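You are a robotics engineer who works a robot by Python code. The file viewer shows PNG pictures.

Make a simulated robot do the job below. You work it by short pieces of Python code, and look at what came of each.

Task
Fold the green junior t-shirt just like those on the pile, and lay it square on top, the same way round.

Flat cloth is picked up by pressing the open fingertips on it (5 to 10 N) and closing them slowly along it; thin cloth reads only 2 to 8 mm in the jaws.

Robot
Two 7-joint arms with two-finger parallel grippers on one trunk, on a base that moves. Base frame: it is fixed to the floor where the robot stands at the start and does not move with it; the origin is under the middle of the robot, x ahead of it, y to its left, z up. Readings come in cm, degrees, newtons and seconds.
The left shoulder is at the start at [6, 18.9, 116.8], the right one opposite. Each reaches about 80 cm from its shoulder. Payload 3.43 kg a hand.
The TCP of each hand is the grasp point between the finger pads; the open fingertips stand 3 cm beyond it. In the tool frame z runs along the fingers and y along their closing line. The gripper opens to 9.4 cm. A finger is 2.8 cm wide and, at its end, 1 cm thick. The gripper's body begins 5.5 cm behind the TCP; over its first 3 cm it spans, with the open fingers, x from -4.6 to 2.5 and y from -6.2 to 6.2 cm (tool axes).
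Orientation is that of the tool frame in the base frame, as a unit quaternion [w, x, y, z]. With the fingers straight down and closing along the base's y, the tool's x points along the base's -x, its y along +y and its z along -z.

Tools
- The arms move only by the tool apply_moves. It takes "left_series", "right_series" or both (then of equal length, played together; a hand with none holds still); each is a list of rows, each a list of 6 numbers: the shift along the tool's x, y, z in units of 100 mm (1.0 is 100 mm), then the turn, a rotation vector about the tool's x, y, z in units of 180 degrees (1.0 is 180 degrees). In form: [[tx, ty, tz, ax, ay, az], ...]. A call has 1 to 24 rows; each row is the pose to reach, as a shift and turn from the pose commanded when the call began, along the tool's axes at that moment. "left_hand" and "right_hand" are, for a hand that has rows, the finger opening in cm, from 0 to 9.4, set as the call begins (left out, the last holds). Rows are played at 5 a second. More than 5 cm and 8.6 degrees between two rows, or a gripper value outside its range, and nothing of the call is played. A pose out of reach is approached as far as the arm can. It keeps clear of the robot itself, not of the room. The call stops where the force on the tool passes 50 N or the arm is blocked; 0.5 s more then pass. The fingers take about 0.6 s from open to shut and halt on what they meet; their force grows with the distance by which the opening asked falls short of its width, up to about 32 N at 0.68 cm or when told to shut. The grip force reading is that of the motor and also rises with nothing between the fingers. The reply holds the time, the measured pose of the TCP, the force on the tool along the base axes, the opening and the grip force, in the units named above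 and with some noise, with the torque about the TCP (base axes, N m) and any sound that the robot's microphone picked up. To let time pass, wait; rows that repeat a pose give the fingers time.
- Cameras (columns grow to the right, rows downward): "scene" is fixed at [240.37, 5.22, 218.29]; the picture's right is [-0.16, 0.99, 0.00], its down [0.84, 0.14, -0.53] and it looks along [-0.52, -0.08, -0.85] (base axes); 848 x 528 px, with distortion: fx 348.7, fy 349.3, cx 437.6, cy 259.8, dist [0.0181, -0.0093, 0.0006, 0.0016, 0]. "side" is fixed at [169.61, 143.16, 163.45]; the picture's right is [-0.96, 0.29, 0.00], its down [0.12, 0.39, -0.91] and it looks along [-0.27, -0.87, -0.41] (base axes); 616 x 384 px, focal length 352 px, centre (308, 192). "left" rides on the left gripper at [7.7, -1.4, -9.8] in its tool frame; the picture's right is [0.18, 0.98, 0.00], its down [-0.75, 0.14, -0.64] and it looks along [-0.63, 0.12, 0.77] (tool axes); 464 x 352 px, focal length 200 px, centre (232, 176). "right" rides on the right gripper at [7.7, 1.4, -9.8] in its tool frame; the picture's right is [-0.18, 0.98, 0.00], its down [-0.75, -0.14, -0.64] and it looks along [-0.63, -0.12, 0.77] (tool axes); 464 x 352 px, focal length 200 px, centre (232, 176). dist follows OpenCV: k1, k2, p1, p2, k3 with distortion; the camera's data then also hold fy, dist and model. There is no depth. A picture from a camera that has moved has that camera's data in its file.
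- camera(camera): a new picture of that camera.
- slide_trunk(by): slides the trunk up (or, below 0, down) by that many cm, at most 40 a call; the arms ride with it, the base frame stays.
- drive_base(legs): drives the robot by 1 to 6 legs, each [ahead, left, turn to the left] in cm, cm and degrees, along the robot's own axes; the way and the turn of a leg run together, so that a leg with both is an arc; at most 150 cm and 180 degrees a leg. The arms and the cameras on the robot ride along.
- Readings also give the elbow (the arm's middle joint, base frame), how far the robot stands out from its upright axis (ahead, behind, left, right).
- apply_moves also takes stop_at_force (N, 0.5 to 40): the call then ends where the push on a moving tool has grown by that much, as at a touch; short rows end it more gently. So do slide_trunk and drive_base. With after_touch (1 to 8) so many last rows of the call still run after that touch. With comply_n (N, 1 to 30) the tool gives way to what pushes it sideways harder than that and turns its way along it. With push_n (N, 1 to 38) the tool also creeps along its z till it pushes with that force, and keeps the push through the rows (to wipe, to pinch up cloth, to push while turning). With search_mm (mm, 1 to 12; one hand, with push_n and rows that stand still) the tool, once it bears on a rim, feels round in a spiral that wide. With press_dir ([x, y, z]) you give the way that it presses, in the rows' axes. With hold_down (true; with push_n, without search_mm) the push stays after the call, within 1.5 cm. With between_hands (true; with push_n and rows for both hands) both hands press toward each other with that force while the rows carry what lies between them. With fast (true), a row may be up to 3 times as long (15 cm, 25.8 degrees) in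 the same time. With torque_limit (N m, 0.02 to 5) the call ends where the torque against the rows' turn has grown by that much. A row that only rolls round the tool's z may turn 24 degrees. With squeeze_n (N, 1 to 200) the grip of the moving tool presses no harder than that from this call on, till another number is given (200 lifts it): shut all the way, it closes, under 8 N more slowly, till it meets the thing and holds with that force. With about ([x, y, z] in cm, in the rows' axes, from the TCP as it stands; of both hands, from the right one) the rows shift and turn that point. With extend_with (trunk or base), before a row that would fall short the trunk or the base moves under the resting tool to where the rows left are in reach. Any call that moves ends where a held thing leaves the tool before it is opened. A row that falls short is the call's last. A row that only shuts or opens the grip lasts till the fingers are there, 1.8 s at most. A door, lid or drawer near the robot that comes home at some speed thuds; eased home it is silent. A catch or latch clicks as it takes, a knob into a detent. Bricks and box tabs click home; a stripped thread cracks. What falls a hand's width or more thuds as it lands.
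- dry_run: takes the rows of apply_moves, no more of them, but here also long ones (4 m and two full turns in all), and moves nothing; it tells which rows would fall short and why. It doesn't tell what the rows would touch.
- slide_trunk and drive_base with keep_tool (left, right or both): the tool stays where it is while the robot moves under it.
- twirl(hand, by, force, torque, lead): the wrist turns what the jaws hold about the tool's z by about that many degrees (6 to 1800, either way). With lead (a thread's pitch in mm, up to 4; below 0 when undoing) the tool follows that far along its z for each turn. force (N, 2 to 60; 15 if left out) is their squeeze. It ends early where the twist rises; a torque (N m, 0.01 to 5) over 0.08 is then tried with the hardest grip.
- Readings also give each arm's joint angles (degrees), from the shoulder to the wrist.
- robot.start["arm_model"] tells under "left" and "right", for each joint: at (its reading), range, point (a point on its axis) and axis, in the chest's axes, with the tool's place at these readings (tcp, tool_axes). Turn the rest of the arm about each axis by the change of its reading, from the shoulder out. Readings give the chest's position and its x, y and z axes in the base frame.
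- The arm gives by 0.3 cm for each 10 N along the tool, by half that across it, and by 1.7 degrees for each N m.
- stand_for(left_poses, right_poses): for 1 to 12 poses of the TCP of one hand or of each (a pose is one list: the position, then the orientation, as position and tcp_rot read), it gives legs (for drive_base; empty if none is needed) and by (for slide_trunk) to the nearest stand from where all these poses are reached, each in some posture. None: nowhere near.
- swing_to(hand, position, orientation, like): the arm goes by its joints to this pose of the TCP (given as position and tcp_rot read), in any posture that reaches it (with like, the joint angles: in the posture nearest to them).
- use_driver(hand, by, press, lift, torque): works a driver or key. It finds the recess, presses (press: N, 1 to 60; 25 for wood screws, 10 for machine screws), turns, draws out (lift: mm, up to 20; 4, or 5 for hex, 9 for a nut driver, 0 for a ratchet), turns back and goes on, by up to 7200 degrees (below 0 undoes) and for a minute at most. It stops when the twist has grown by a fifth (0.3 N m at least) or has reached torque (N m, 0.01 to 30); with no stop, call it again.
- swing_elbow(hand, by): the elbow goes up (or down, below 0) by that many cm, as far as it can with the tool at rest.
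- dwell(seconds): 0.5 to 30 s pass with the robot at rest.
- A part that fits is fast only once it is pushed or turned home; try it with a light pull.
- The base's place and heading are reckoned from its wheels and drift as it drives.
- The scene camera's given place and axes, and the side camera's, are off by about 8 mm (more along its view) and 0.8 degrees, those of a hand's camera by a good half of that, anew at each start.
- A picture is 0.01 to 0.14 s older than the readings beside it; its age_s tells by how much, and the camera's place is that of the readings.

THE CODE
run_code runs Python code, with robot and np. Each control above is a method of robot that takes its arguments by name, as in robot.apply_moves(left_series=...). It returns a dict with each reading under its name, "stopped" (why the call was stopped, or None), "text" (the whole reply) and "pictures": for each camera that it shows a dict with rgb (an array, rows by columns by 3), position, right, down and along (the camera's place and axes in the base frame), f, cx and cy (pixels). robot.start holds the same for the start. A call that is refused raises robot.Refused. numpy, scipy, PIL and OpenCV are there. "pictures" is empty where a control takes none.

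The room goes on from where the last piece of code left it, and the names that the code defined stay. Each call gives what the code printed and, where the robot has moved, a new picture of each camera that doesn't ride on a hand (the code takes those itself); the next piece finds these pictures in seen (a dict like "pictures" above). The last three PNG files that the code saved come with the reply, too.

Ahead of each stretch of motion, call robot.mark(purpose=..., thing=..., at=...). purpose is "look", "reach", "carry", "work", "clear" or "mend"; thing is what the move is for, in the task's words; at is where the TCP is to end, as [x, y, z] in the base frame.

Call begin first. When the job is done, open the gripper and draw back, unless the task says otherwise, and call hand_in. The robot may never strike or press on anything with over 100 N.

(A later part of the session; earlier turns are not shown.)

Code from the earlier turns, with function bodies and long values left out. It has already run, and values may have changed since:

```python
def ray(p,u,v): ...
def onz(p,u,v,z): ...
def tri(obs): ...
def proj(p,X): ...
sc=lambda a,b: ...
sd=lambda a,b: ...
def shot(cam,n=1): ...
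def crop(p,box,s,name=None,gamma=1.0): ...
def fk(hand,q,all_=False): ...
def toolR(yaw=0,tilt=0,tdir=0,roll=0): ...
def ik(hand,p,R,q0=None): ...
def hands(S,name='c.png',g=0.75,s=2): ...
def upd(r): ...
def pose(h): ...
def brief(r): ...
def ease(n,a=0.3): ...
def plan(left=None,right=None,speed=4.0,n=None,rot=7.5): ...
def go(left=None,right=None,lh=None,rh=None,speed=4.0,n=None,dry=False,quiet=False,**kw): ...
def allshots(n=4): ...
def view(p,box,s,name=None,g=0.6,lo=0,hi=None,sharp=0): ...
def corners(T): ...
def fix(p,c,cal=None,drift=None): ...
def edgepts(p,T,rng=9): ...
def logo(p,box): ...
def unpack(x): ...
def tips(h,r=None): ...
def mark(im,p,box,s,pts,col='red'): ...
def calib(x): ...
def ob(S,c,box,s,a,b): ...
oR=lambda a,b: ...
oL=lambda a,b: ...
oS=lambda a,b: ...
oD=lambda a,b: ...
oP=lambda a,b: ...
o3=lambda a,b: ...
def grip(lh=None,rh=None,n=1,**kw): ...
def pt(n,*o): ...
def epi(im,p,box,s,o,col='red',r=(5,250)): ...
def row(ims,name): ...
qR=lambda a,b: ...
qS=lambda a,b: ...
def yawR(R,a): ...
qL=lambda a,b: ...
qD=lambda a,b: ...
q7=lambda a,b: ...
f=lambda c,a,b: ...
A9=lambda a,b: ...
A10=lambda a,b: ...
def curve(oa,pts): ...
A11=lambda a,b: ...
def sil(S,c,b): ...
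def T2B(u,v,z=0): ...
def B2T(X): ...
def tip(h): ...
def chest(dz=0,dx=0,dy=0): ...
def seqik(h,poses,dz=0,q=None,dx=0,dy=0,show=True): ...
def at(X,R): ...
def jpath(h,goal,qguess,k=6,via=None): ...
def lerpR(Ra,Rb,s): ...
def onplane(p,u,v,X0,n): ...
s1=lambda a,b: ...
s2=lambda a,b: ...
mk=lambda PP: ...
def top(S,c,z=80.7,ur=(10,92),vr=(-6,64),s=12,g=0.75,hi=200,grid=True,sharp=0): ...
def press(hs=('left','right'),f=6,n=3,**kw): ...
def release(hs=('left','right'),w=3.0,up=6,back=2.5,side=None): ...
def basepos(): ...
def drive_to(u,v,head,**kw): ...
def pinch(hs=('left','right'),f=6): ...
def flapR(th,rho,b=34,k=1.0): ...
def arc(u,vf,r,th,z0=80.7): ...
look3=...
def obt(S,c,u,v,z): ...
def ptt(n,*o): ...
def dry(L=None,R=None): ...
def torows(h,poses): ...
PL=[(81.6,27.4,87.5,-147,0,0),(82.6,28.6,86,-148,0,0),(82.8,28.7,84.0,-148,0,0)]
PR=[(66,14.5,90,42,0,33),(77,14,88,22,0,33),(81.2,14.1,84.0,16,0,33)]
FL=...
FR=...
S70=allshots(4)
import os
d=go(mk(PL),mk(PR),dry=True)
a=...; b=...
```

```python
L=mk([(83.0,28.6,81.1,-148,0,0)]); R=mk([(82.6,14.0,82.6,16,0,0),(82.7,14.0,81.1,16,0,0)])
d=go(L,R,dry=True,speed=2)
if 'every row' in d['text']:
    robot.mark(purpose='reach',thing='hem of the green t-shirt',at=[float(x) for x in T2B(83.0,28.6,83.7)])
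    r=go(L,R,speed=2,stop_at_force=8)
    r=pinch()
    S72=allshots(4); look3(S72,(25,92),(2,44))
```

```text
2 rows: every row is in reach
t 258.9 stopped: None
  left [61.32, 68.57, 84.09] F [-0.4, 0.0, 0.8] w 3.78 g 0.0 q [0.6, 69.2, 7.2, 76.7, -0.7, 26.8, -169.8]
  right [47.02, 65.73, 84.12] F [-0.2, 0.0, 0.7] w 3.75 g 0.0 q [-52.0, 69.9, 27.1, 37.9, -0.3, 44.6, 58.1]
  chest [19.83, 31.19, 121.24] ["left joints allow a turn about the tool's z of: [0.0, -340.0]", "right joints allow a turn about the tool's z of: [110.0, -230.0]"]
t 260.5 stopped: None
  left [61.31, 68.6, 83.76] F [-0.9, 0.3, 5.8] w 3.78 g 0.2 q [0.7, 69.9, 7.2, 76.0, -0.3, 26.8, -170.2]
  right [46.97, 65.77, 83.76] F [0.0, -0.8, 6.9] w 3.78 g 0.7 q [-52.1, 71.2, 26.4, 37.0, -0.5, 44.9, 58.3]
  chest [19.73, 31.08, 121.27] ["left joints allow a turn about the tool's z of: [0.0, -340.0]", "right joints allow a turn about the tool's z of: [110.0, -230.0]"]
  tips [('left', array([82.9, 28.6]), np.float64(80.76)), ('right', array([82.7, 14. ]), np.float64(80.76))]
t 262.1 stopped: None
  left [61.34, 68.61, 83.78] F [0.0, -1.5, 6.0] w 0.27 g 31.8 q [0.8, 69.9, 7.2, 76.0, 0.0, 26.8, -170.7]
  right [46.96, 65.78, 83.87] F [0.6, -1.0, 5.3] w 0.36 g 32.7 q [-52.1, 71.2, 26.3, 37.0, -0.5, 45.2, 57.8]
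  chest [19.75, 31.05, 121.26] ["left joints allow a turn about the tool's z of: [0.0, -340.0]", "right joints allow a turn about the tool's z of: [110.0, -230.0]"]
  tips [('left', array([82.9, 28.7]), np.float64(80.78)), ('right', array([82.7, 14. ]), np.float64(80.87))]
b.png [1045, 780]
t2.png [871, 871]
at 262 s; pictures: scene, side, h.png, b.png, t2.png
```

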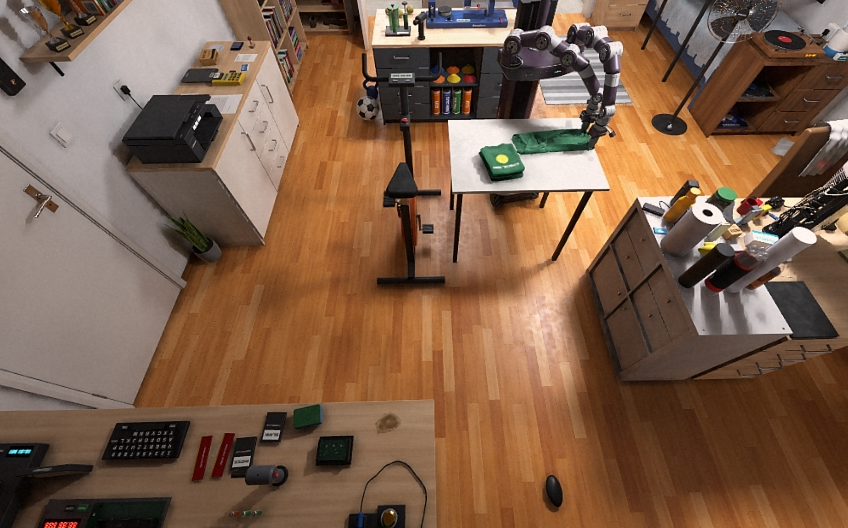

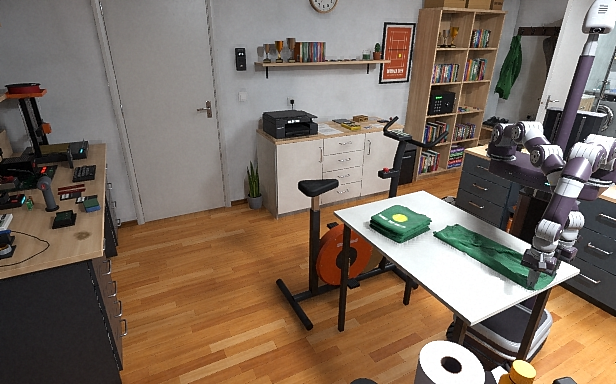

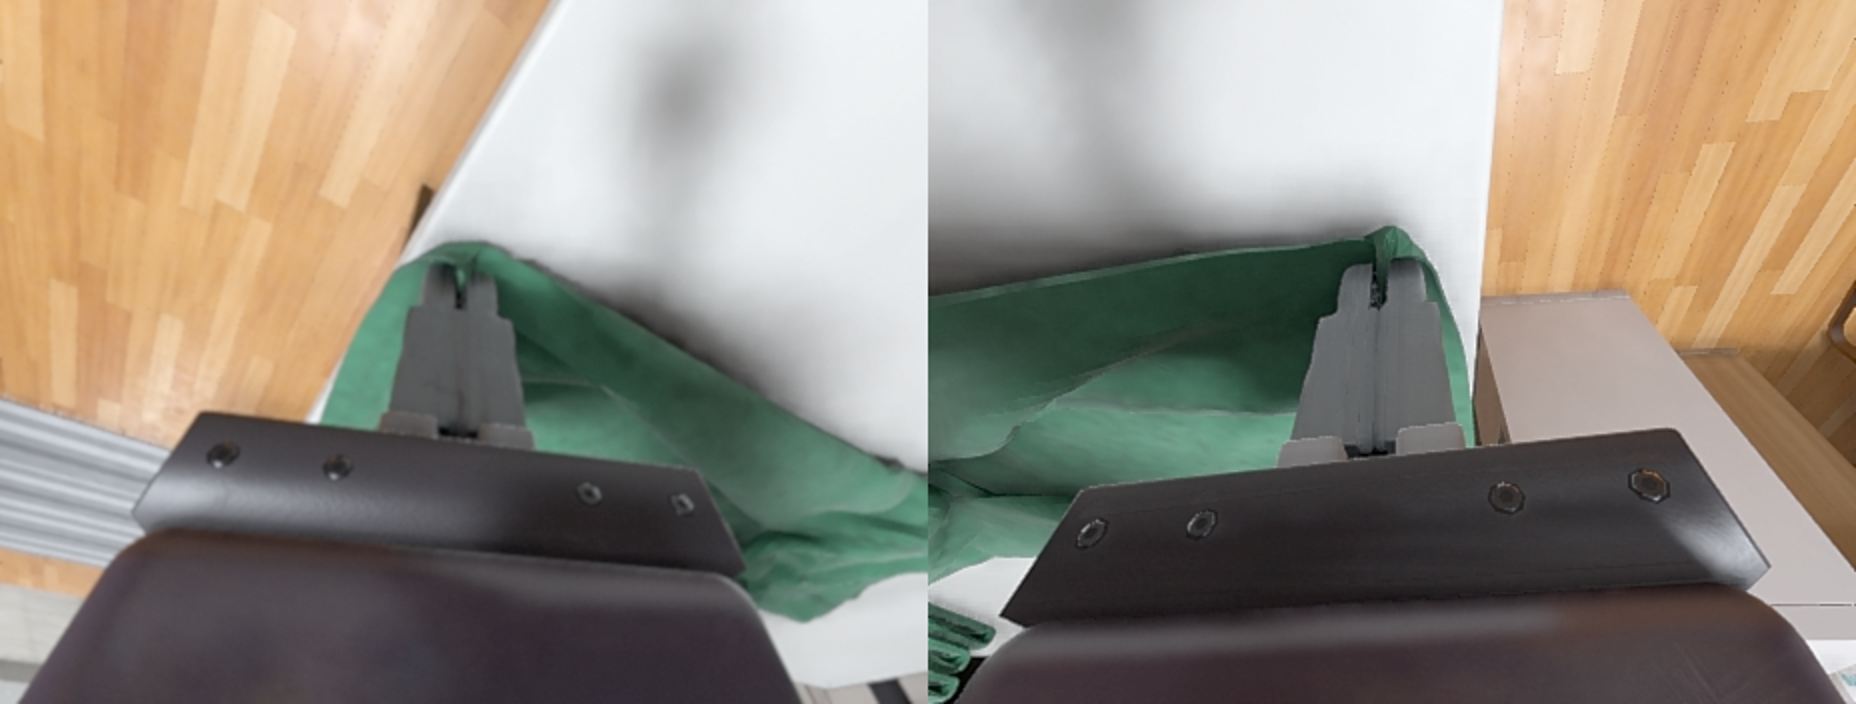

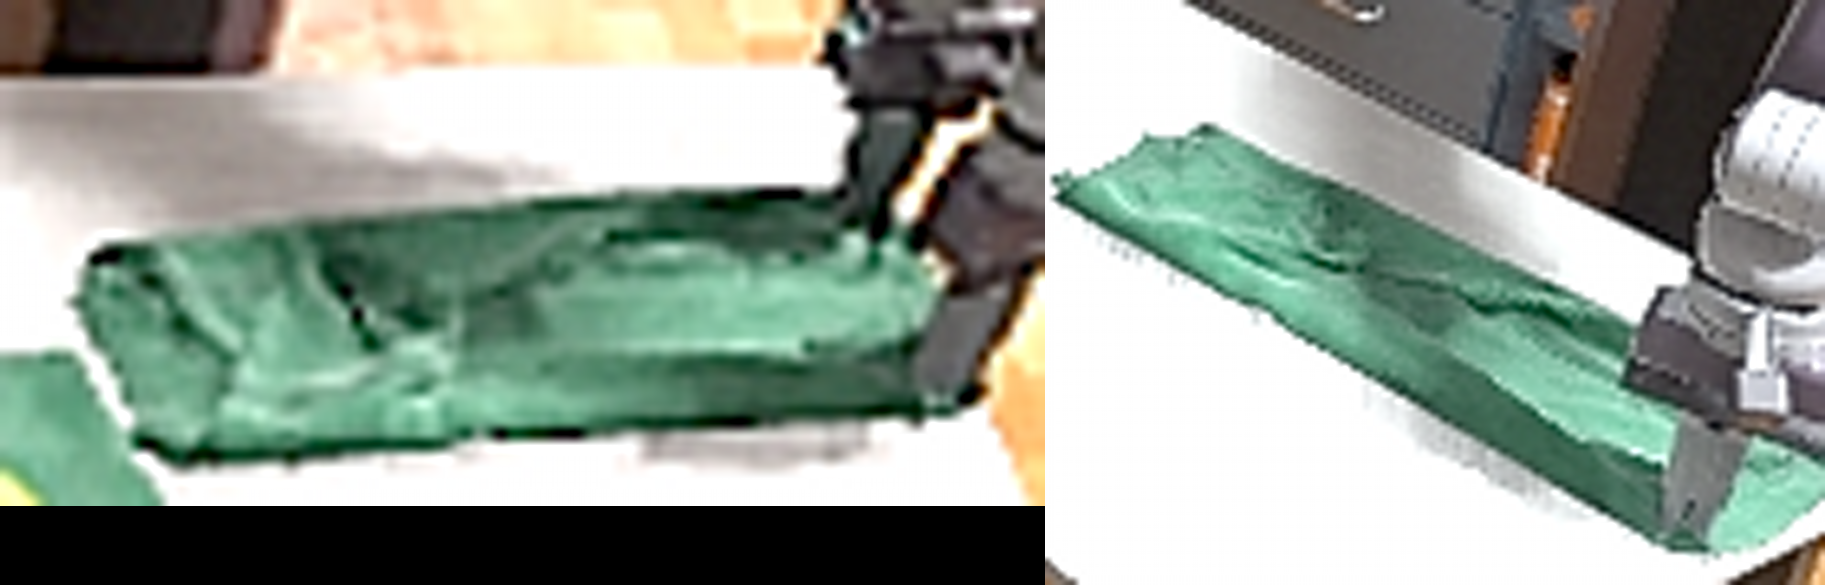

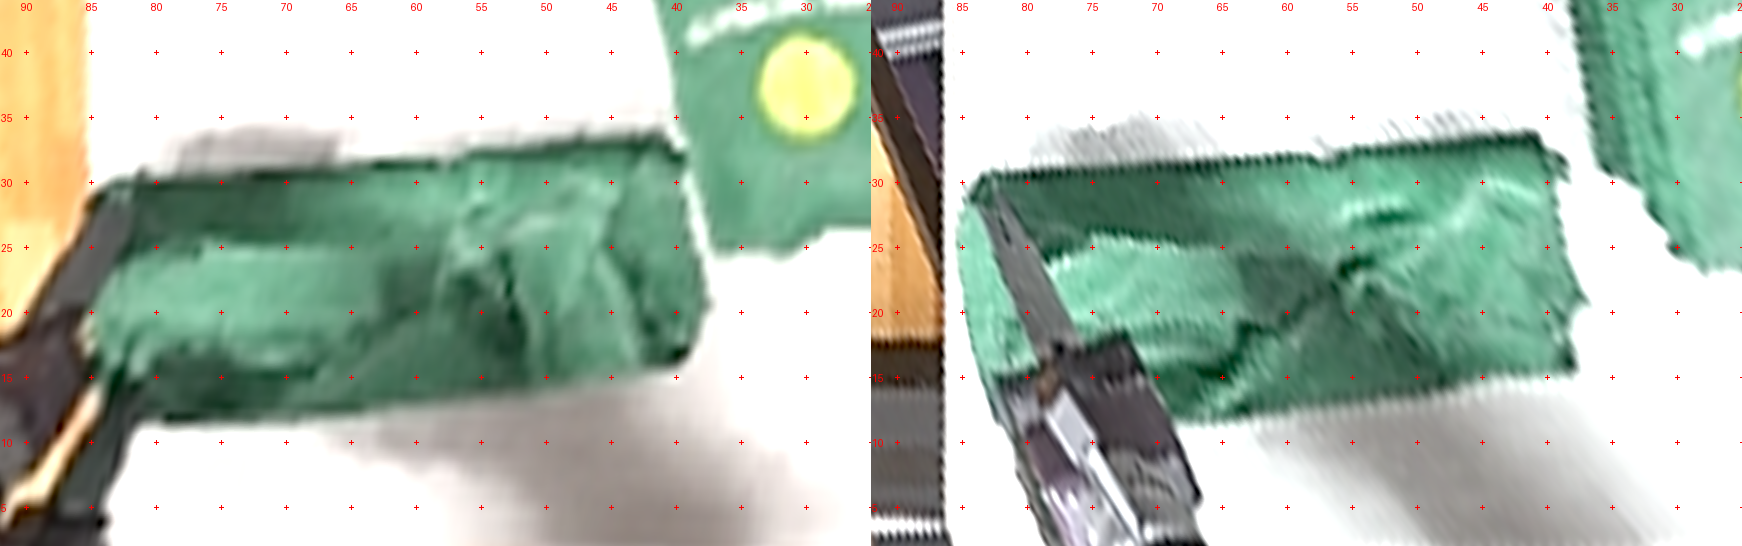

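```python
L=mk([(83.5,28.6,82.3,-148,0,0),(85.5,28.4,85.0,-148,0,0)]); R=mk([(83.3,13.9,82.3,16,2,68),(85.3,13.7,85.0,16,7,68)])
d=go(L,R,dry=True,speed=1.6)
if 'every row' in d['text']:
    robot.mark(purpose='work',thing='fold the hem of the green t-shirt up to its collar',at=[float(x) for x in T2B(85.5,28.4,88)])
    r=go(L,R,speed=1.6)
    S73=allshots(4); look3(S73,(25,92),(2,44))
```

```text
4 rows: every row is in reach
t 263.8 stopped: None
  left [60.64, 71.09, 87.89] F [0.0, -0.1, 0.4] w 0.27 g 31.8 q [3.6, 64.0, 6.7, 79.4, -1.2, 30.2, -172.3]
  right [46.13, 67.89, 87.76] F [0.1, -0.3, 0.4] w 0.36 g 31.6 q [-53.9, 61.5, 30.8, 42.3, -1.6, 38.3, 60.8]
  chest [19.83, 31.19, 121.24] ["left joints allow a turn about the tool's z of: [0.0, -340.0]", "right joints allow a turn about the tool's z of: [110.0, -230.0]"]
b.png [1045, 780]
t2.png [871, 871]
at 264 s; pictures: scene, side, h.png, b.png, t2.png
```

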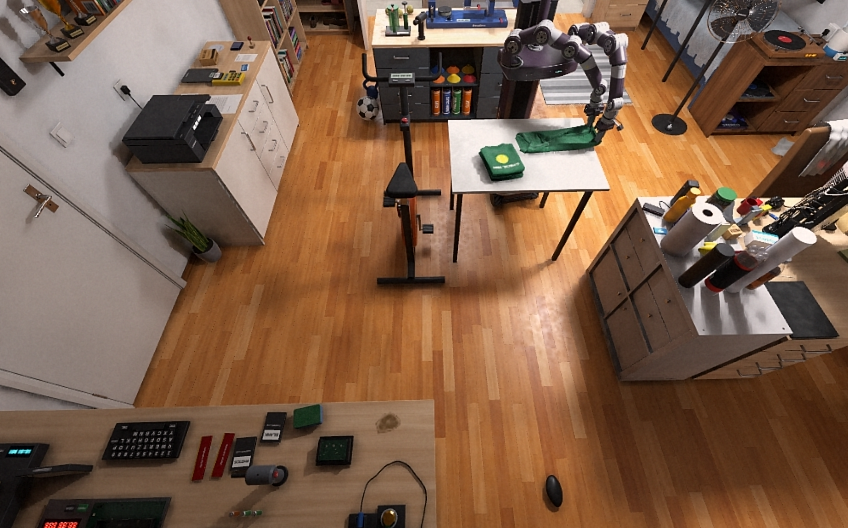

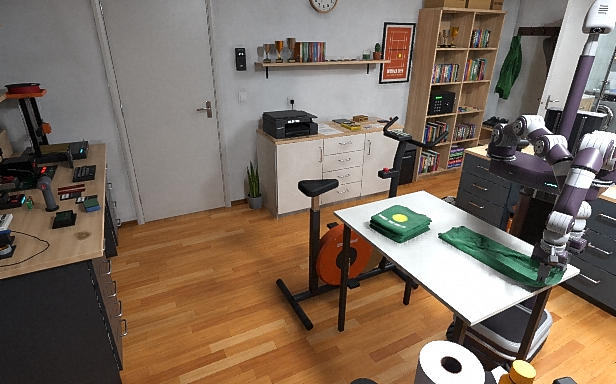

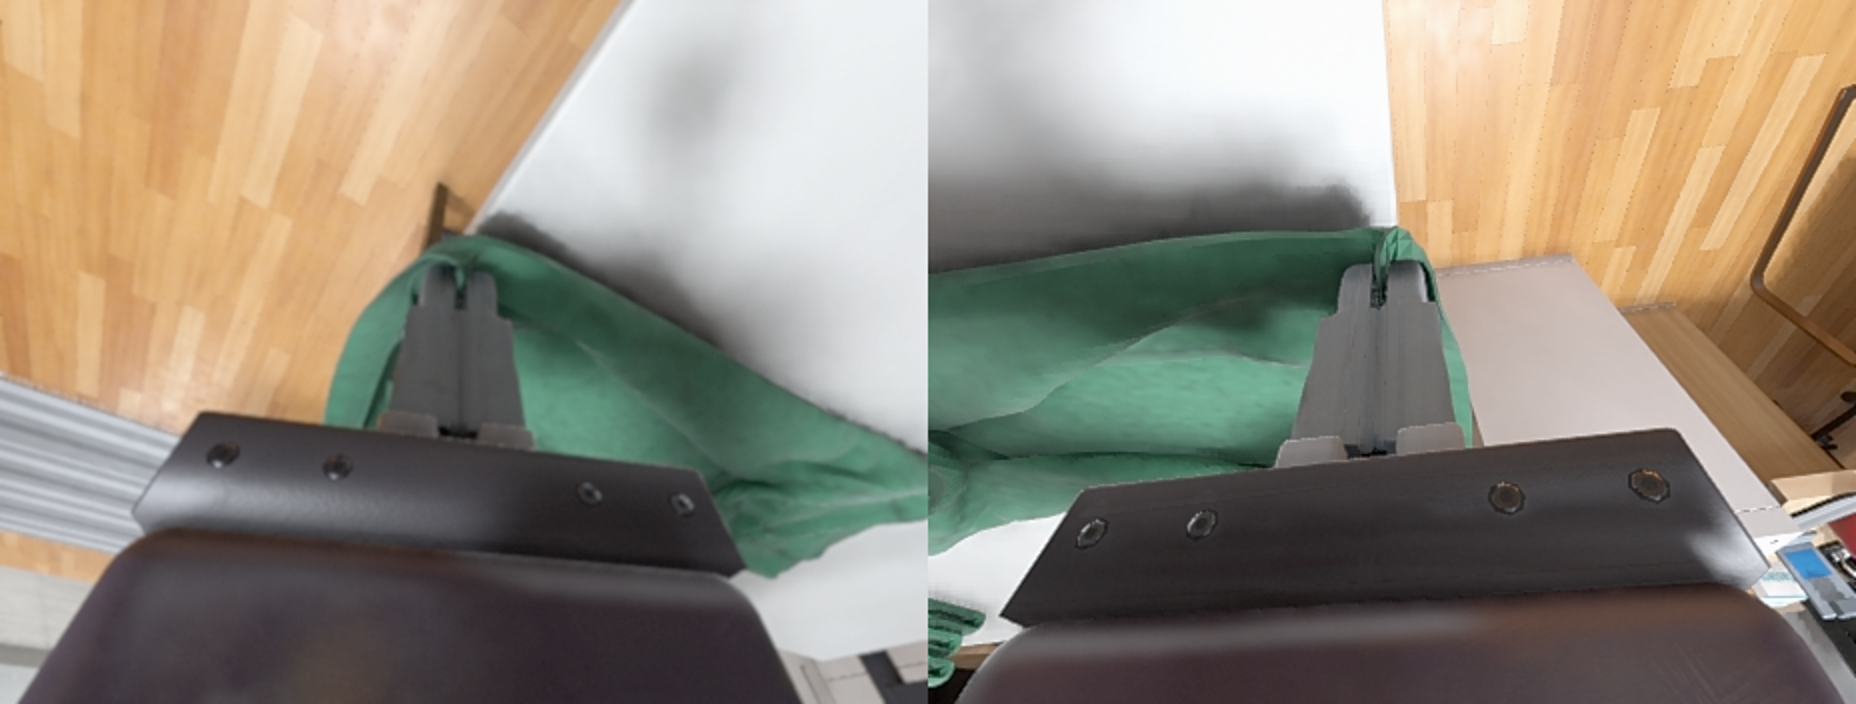

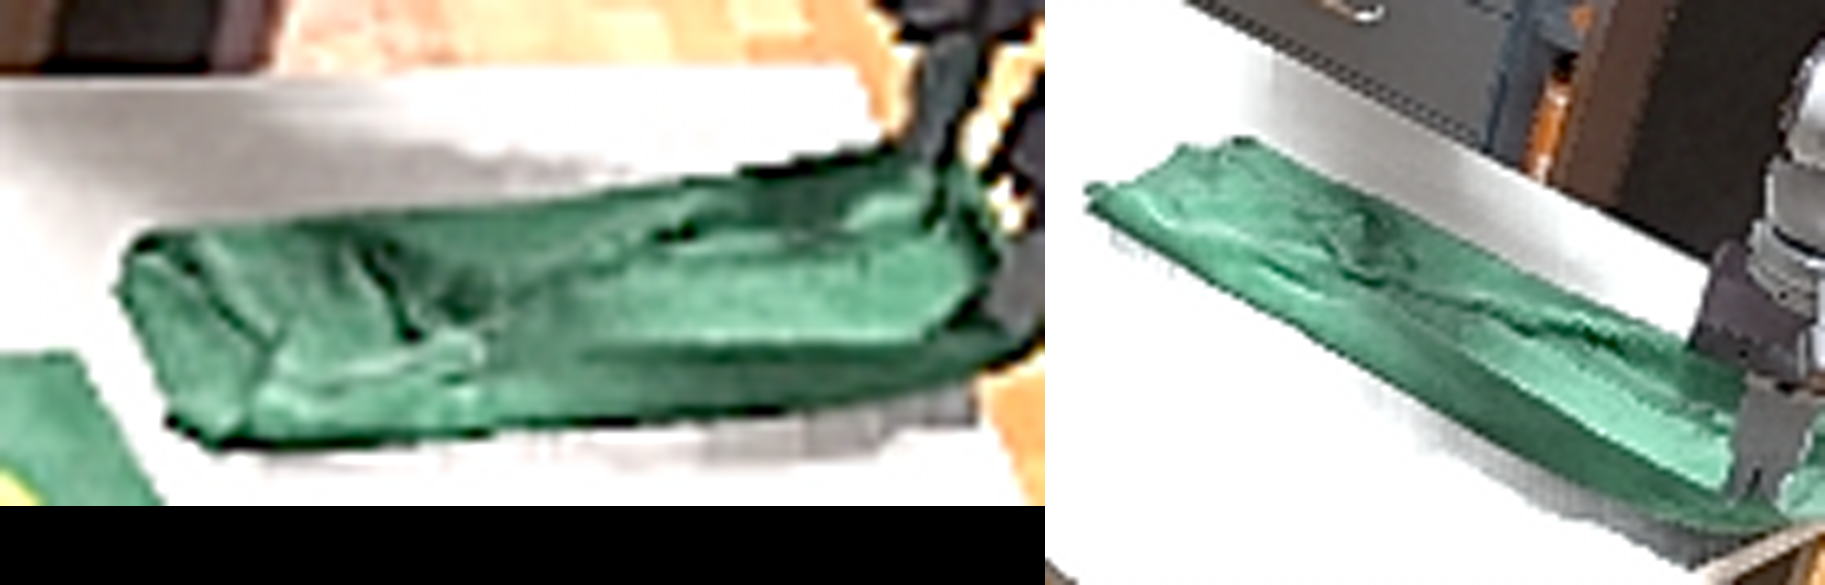

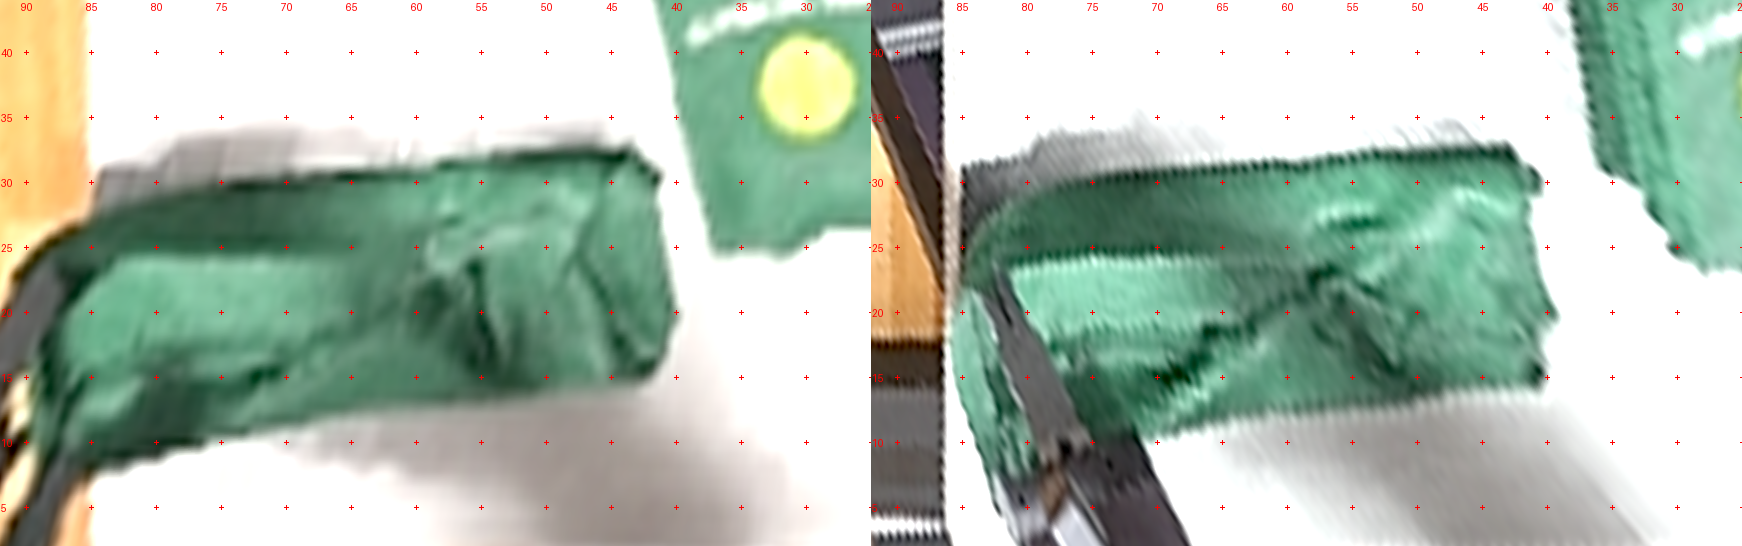

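```python
FL=[(84.6,28.4,88.5,-149,0,0),(81.5,28.6,92.5,-151,0,0),(74.5,29.1,96.5,-156,0,0),(65.5,29.8,97.3,-163,0,0),(56.5,30.5,93.8,-171,0,0),(51,31.0,89.5,-176,0,0),(48,31.2,86.3,-178,0,0)]
FR=[(84.3,13.7,88.5,16,7,68),(81.2,13.9,92.5,16,7,68),(74.1,14.4,96.5,16,6,65),(65,15.1,97.3,16,6,60),(56,15.8,93.8,16,5,50),(50.4,16.3,89.5,16,2,45),(47.4,16.5,86.3,16,0,45)]
d=go(mk(FL),mk(FR),dry=True,speed=3)
if 'every row' in d['text']:
    robot.mark(purpose='work',thing='fold the hem of the green t-shirt up to its collar',at=[float(x) for x in T2B(48,31.2,89.3)])
    r=go(mk(FL),mk(FR),speed=3)
    S74=allshots(4); look3(S74,(25,92),(2,44))
```

```text
19 rows: every row is in reach
t 268.9 stopped: None
  left [69.96, 34.56, 89.42] F [-0.9, -0.2, 0.4] w 0.27 g 32.4 q [-39.1, 77.6, -3.2, 58.4, 0.0, 47.0, -160.4]
  right [55.4, 31.48, 89.17] F [0.8, 0.4, 0.4] w 0.36 g 32.7 q [-12.7, 14.5, 66.7, 89.6, 1.9, 8.9, 16.8]
  chest [19.88, 30.9, 121.53] ["left joints allow a turn about the tool's z of: [10.0, -330.0]", "right joints allow a turn about the tool's z of: [310.0, -190.0]"]
b.png [1045, 780]
t2.png [871, 871]
at 269 s; pictures: scene, side, h.png, b.png, t2.png
```

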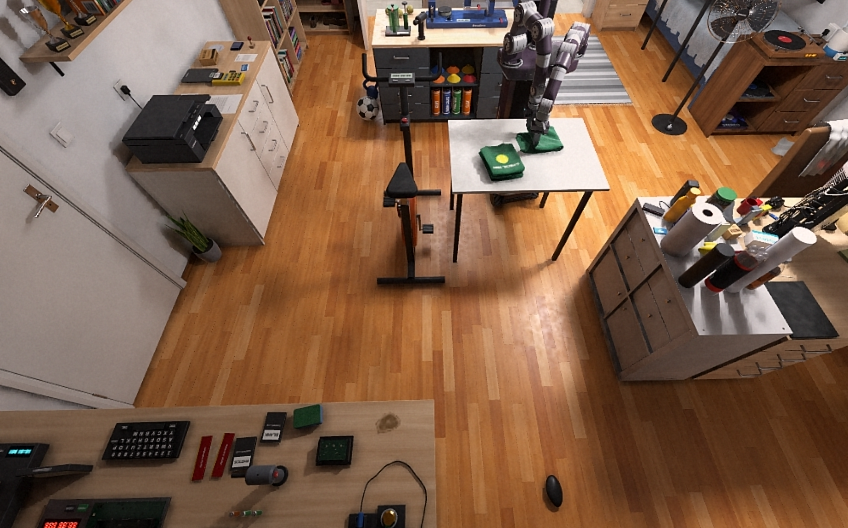

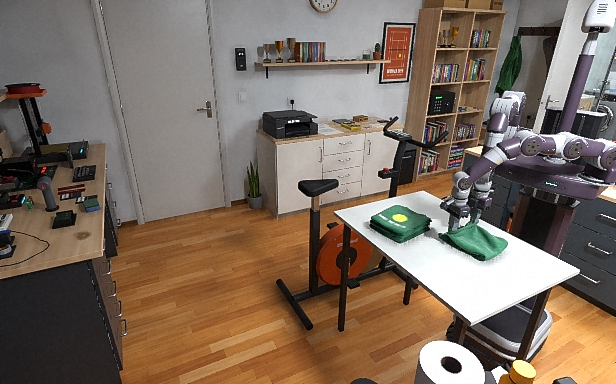

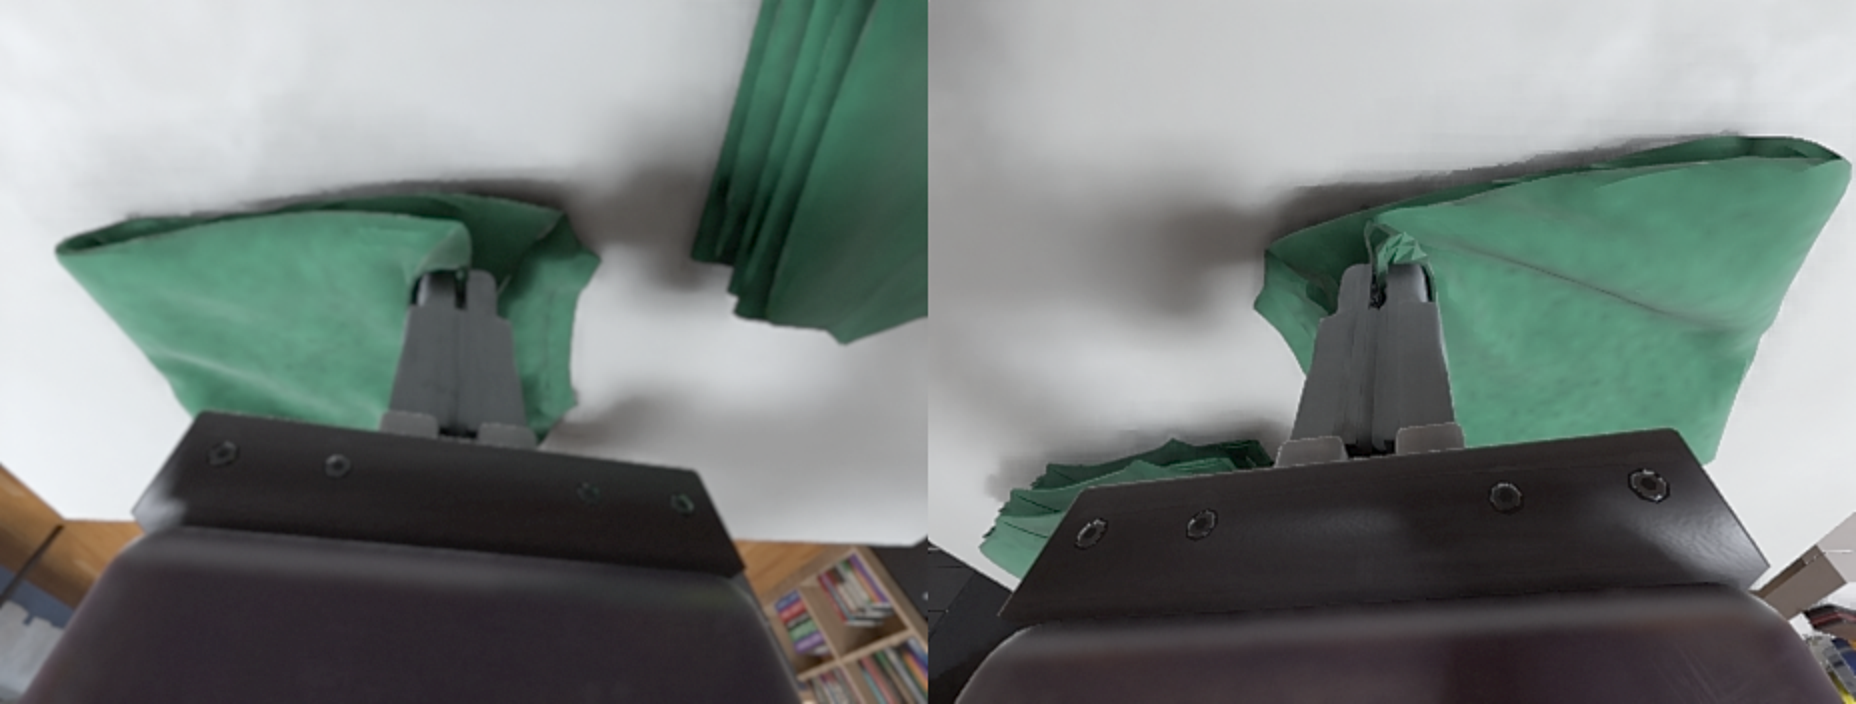

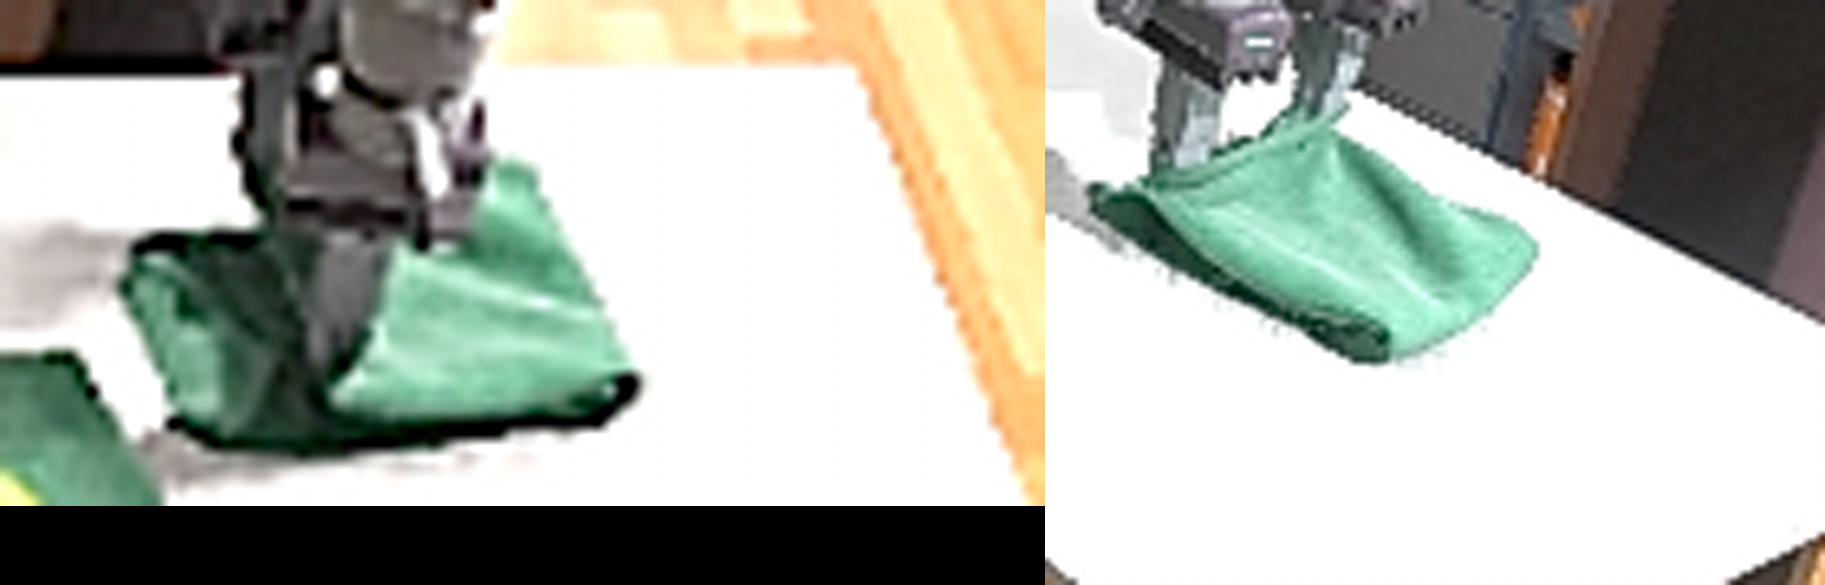

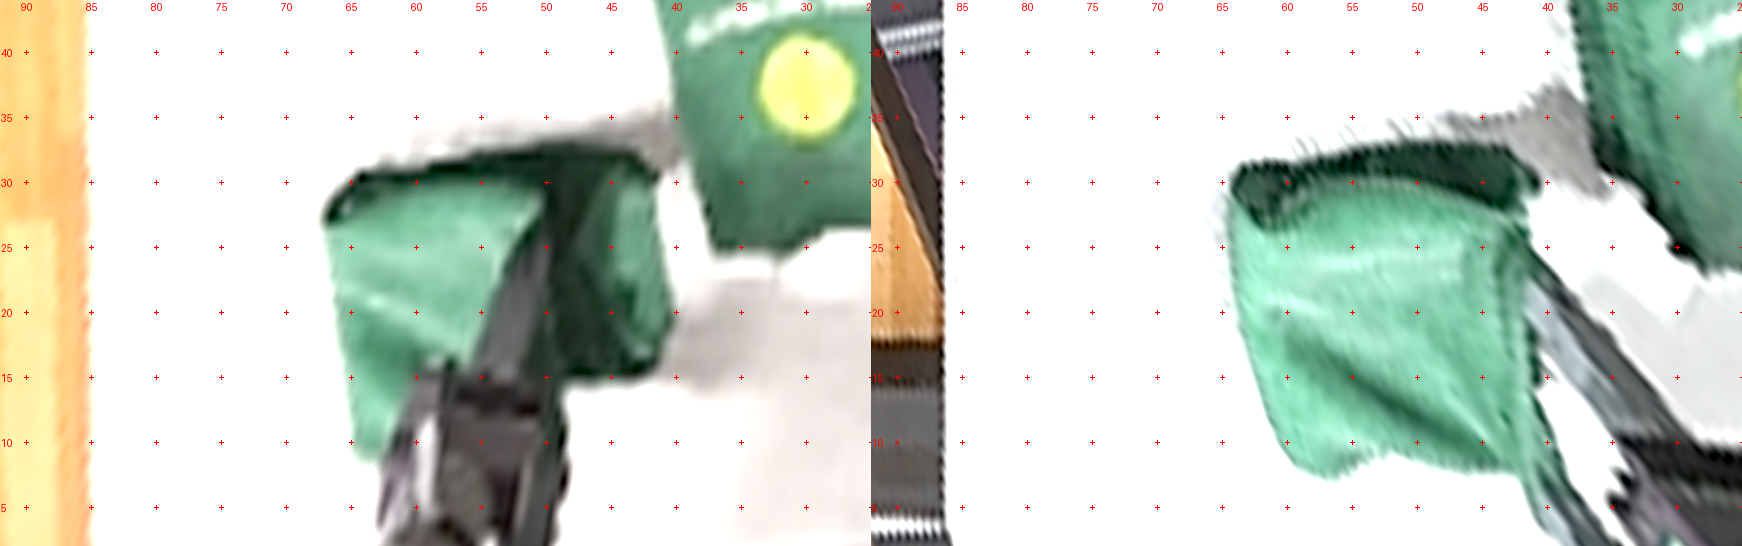

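```python
a=top(S74,'left',80.9,(34,70),(14,42),25); b=top(S74,'right',80.9,(34,70),(4,32),25)
row([a,b],'t.png')
a=top(S74,'left',85.5,(34,70),(14,42),25); b=top(S74,'right',85.5,(34,70),(4,32),25)
row([a,b],'t3.png')
print(B2T(tip('left')),tip('left')[2],B2T(tip('right')),tip('right')[2])
a=view(S74['left'],(150,70,320,200),5.5,None,g=0.65); b=view(S74['right'],(140,70,310,200),5.5,None,g=0.65); row([a,b],'z.png')
```

```text
t.png [900, 900]
t3.png [900, 900]
[47.90152763 31.16560231] 86.42000599782878 [47.44696738 16.28573184] 86.17005396837453
z.png [935, 935]
at 269 s; pictures: t.png, t3.png, z.png
```

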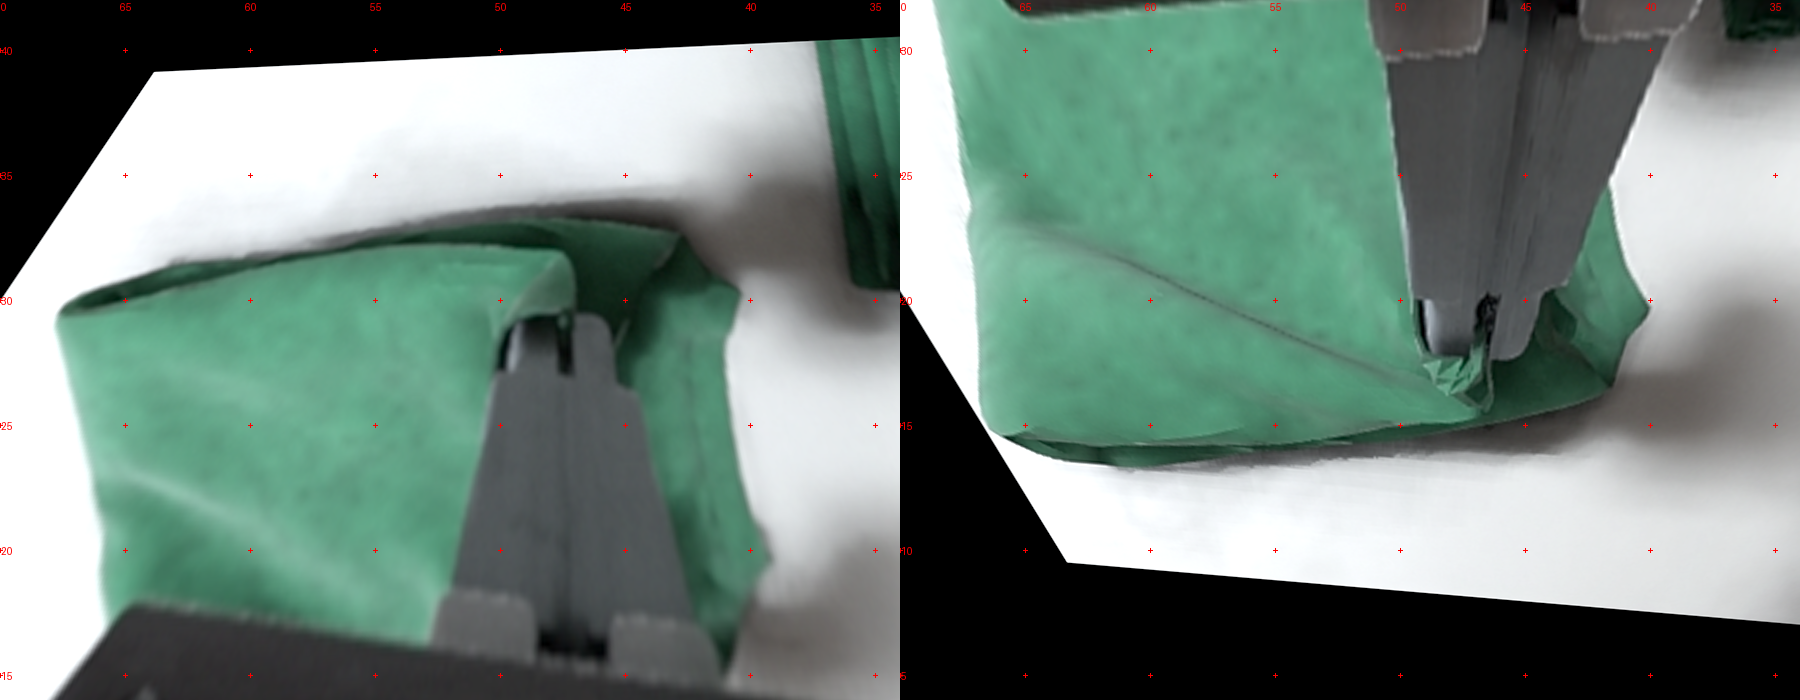

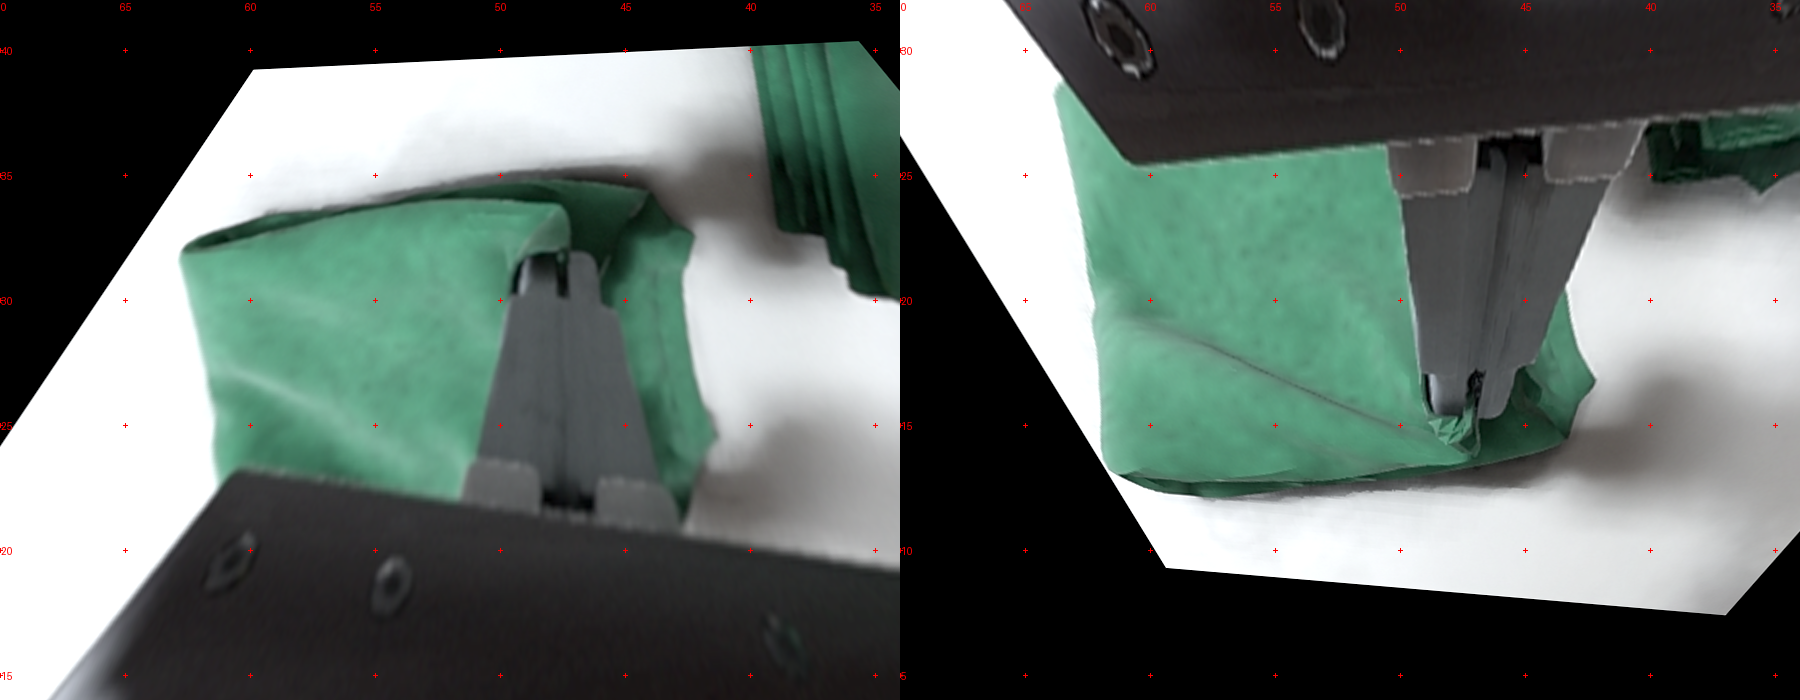

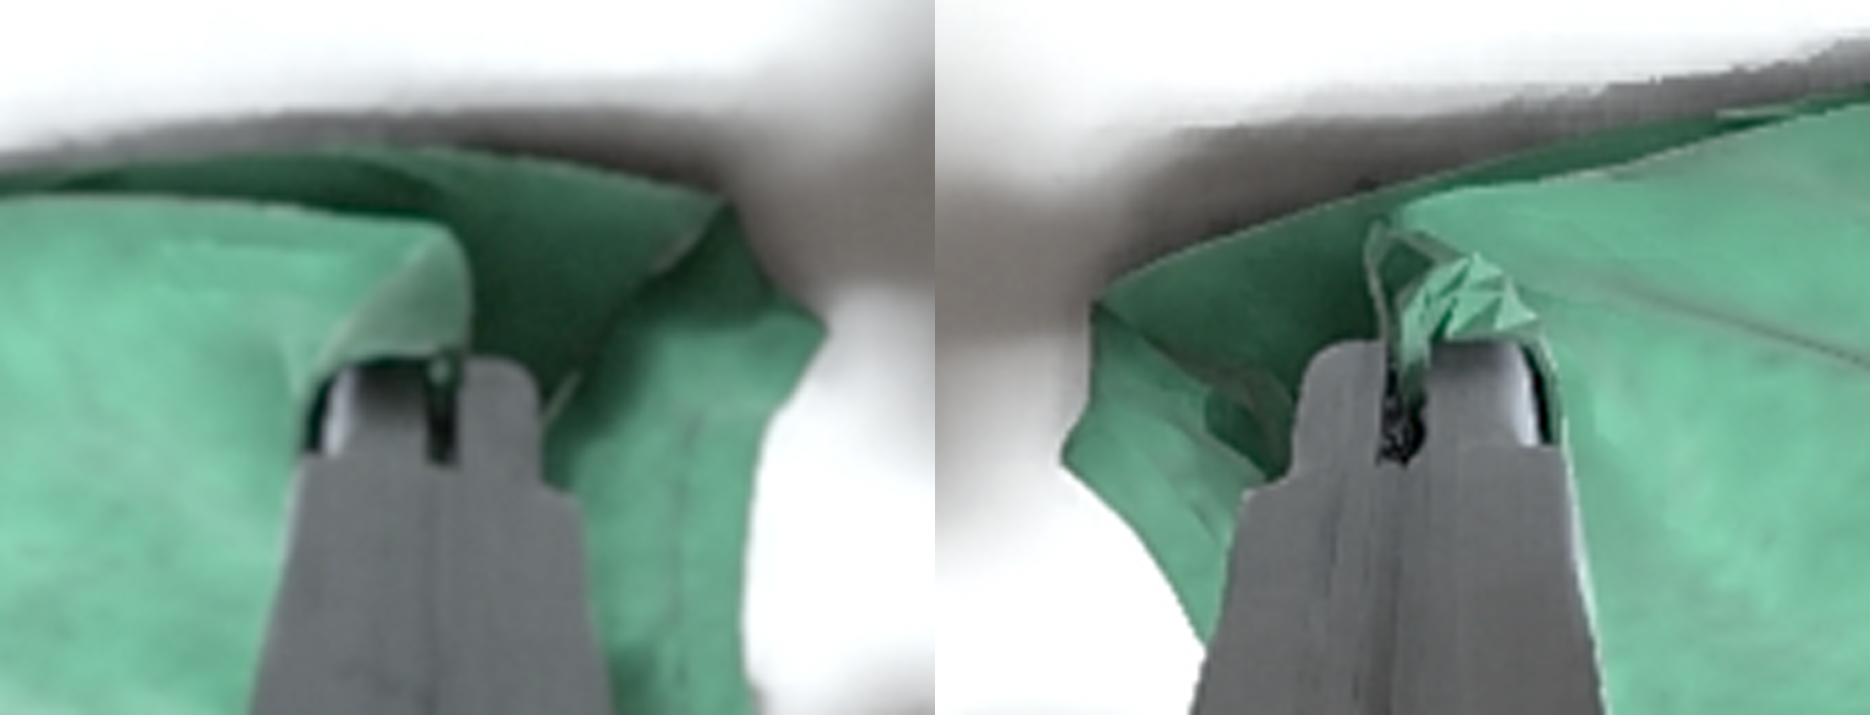

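```python
L1=[(46.2,31.4,84.3,-178,0,0),(45.2,31.5,82.6,-178,0,0)]; R1=[(45.5,16.7,84.3,16,0,0),(44.4,16.8,82.6,16,0,0)]
L2=[(44.6,31.55,82.6,-178,0,0),(41.2,31.9,82.5,-178,0,0)]; R2=[(43.8,16.85,82.6,16,0,0),(40.4,17.2,82.5,16,0,0)]
d=dry(mk(L1+L2),mk(R1+R2))
seqik('right',mk(R1+R2)); seqik('left',mk(L1+L2))
if 'every row' in d['text']:
    robot.mark(purpose='work',thing='fold the hem of the green t-shirt up to its collar',at=[float(x) for x in T2B(45.2,31.5,85.6)])
    r=go(mk(L1),mk(R1),speed=1.6)
    S75=allshots(4); look3(S75,(25,92),(2,44))
```

```text
left hand would fall short: row 4 (row 4: joint 6 at its end (1 is at the shoulder); short by 2.8 cm and 0.0 degrees; no clear posture reaches the last pose from here; it does with the base 0.0 cm ahead and -10.0 to the left; it does with the tool turned by [-21.0, -22.0, 0.0] degrees about the base axes; with extend_with the robot looks for a place from which the rows are in reach)
right [56.1 29.7 87.3] err 0.0 [-9. 18. 68. 87. -1.  7. 16.]
right [56.4 28.6 85.6] err 0.0 [-7. 21. 69. 85. -1.  5. 14.]
right [56.6 28.  85.6] err 0.0 [-6. 21. 69. 85. -1.  5. 13.]
right [57.5 24.7 85.5] err 0.0 [ 1. 21. 69. 86. -2.  4.  6.]
left [70.5 32.9 87.3] err 0.0 [ -40.   84.   -5.   51.    0.   50. -159.]
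left [70.8 32.  85.6] err 0.0 [ -41.   90.   -6.   44.    0.   52. -158.]
left [70.9 31.4 85.6] err 0.0 [ -42.   91.   -7.   42.    0.   54. -158.]
left [71.9 28.1 85.5] err 1.0 [ -44.   97.  -12.   38.    0.   55. -155.]
at 269 s; pictures: scene, side
```

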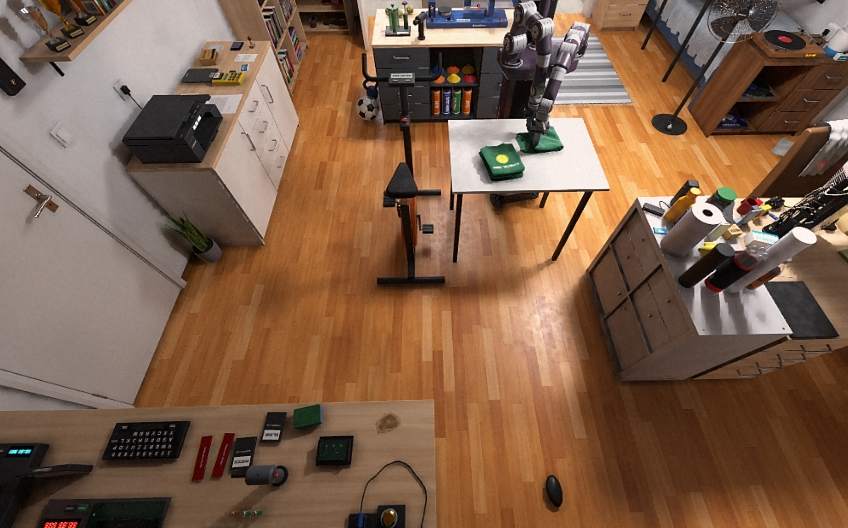

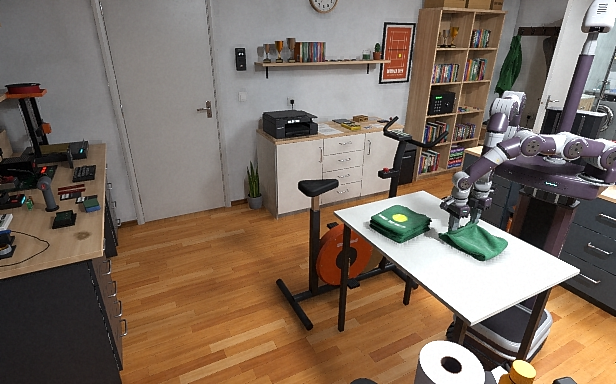

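```python
L1=[(46.2,31.4,84.3,-178,1,-30),(45.2,31.5,82.6,-178,3,-30)]
L2=[(44.6,31.55,82.6,-178,4,-30),(41.2,31.9,82.7,-178,11,-30)]
d=dry(mk(L1+L2),mk(R1+R2))
seqik('left',mk(L1+L2))
if 'every row' in d['text']:
    robot.mark(purpose='work',thing='fold the hem of the green t-shirt up to its collar',at=[float(x) for x in T2B(45.2,31.5,85.6)])
    r=go(mk(L1),mk(R1),speed=1.6)
    S75=allshots(4); look3(S75,(25,92),(2,44))
```

```text
every row is in reach
left [70.5 33.  87.3] err 0.0 [ -40.   83.   -4.   53.    0.   47. -160.]
left [70.6 32.  85.6] err 0.0 [ -41.   85.   -4.   51.    1.   44. -159.]
left [70.7 31.5 85.6] err 0.0 [ -41.   85.   -4.   51.    1.   43. -159.]
left [71.4 28.4 85.6] err 0.0 [ -44.   83.   -2.   54.    3.   34. -158.]
t 270.1 stopped: None
  left [70.64, 32.05, 85.62] F [-1.1, 0.0, 1.6] w 0.27 g 32.1 q [-41.1, 85.0, -3.6, 51.0, 0.9, 44.6, -159.1]
  right [56.43, 28.52, 85.52] F [0.6, 0.5, 0.7] w 0.36 g 31.9 q [-6.6, 21.5, 68.7, 85.1, -1.3, 4.7, 13.8]
  chest [19.9, 30.88, 121.54] ["left joints allow a turn about the tool's z of: [10.0, -330.0]", "right joints allow a turn about the tool's z of: [320.0, -340.0]"]
b.png [1045, 780]
t2.png [871, 871]
at 270 s; pictures: scene, side, h.png, b.png, t2.png
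```

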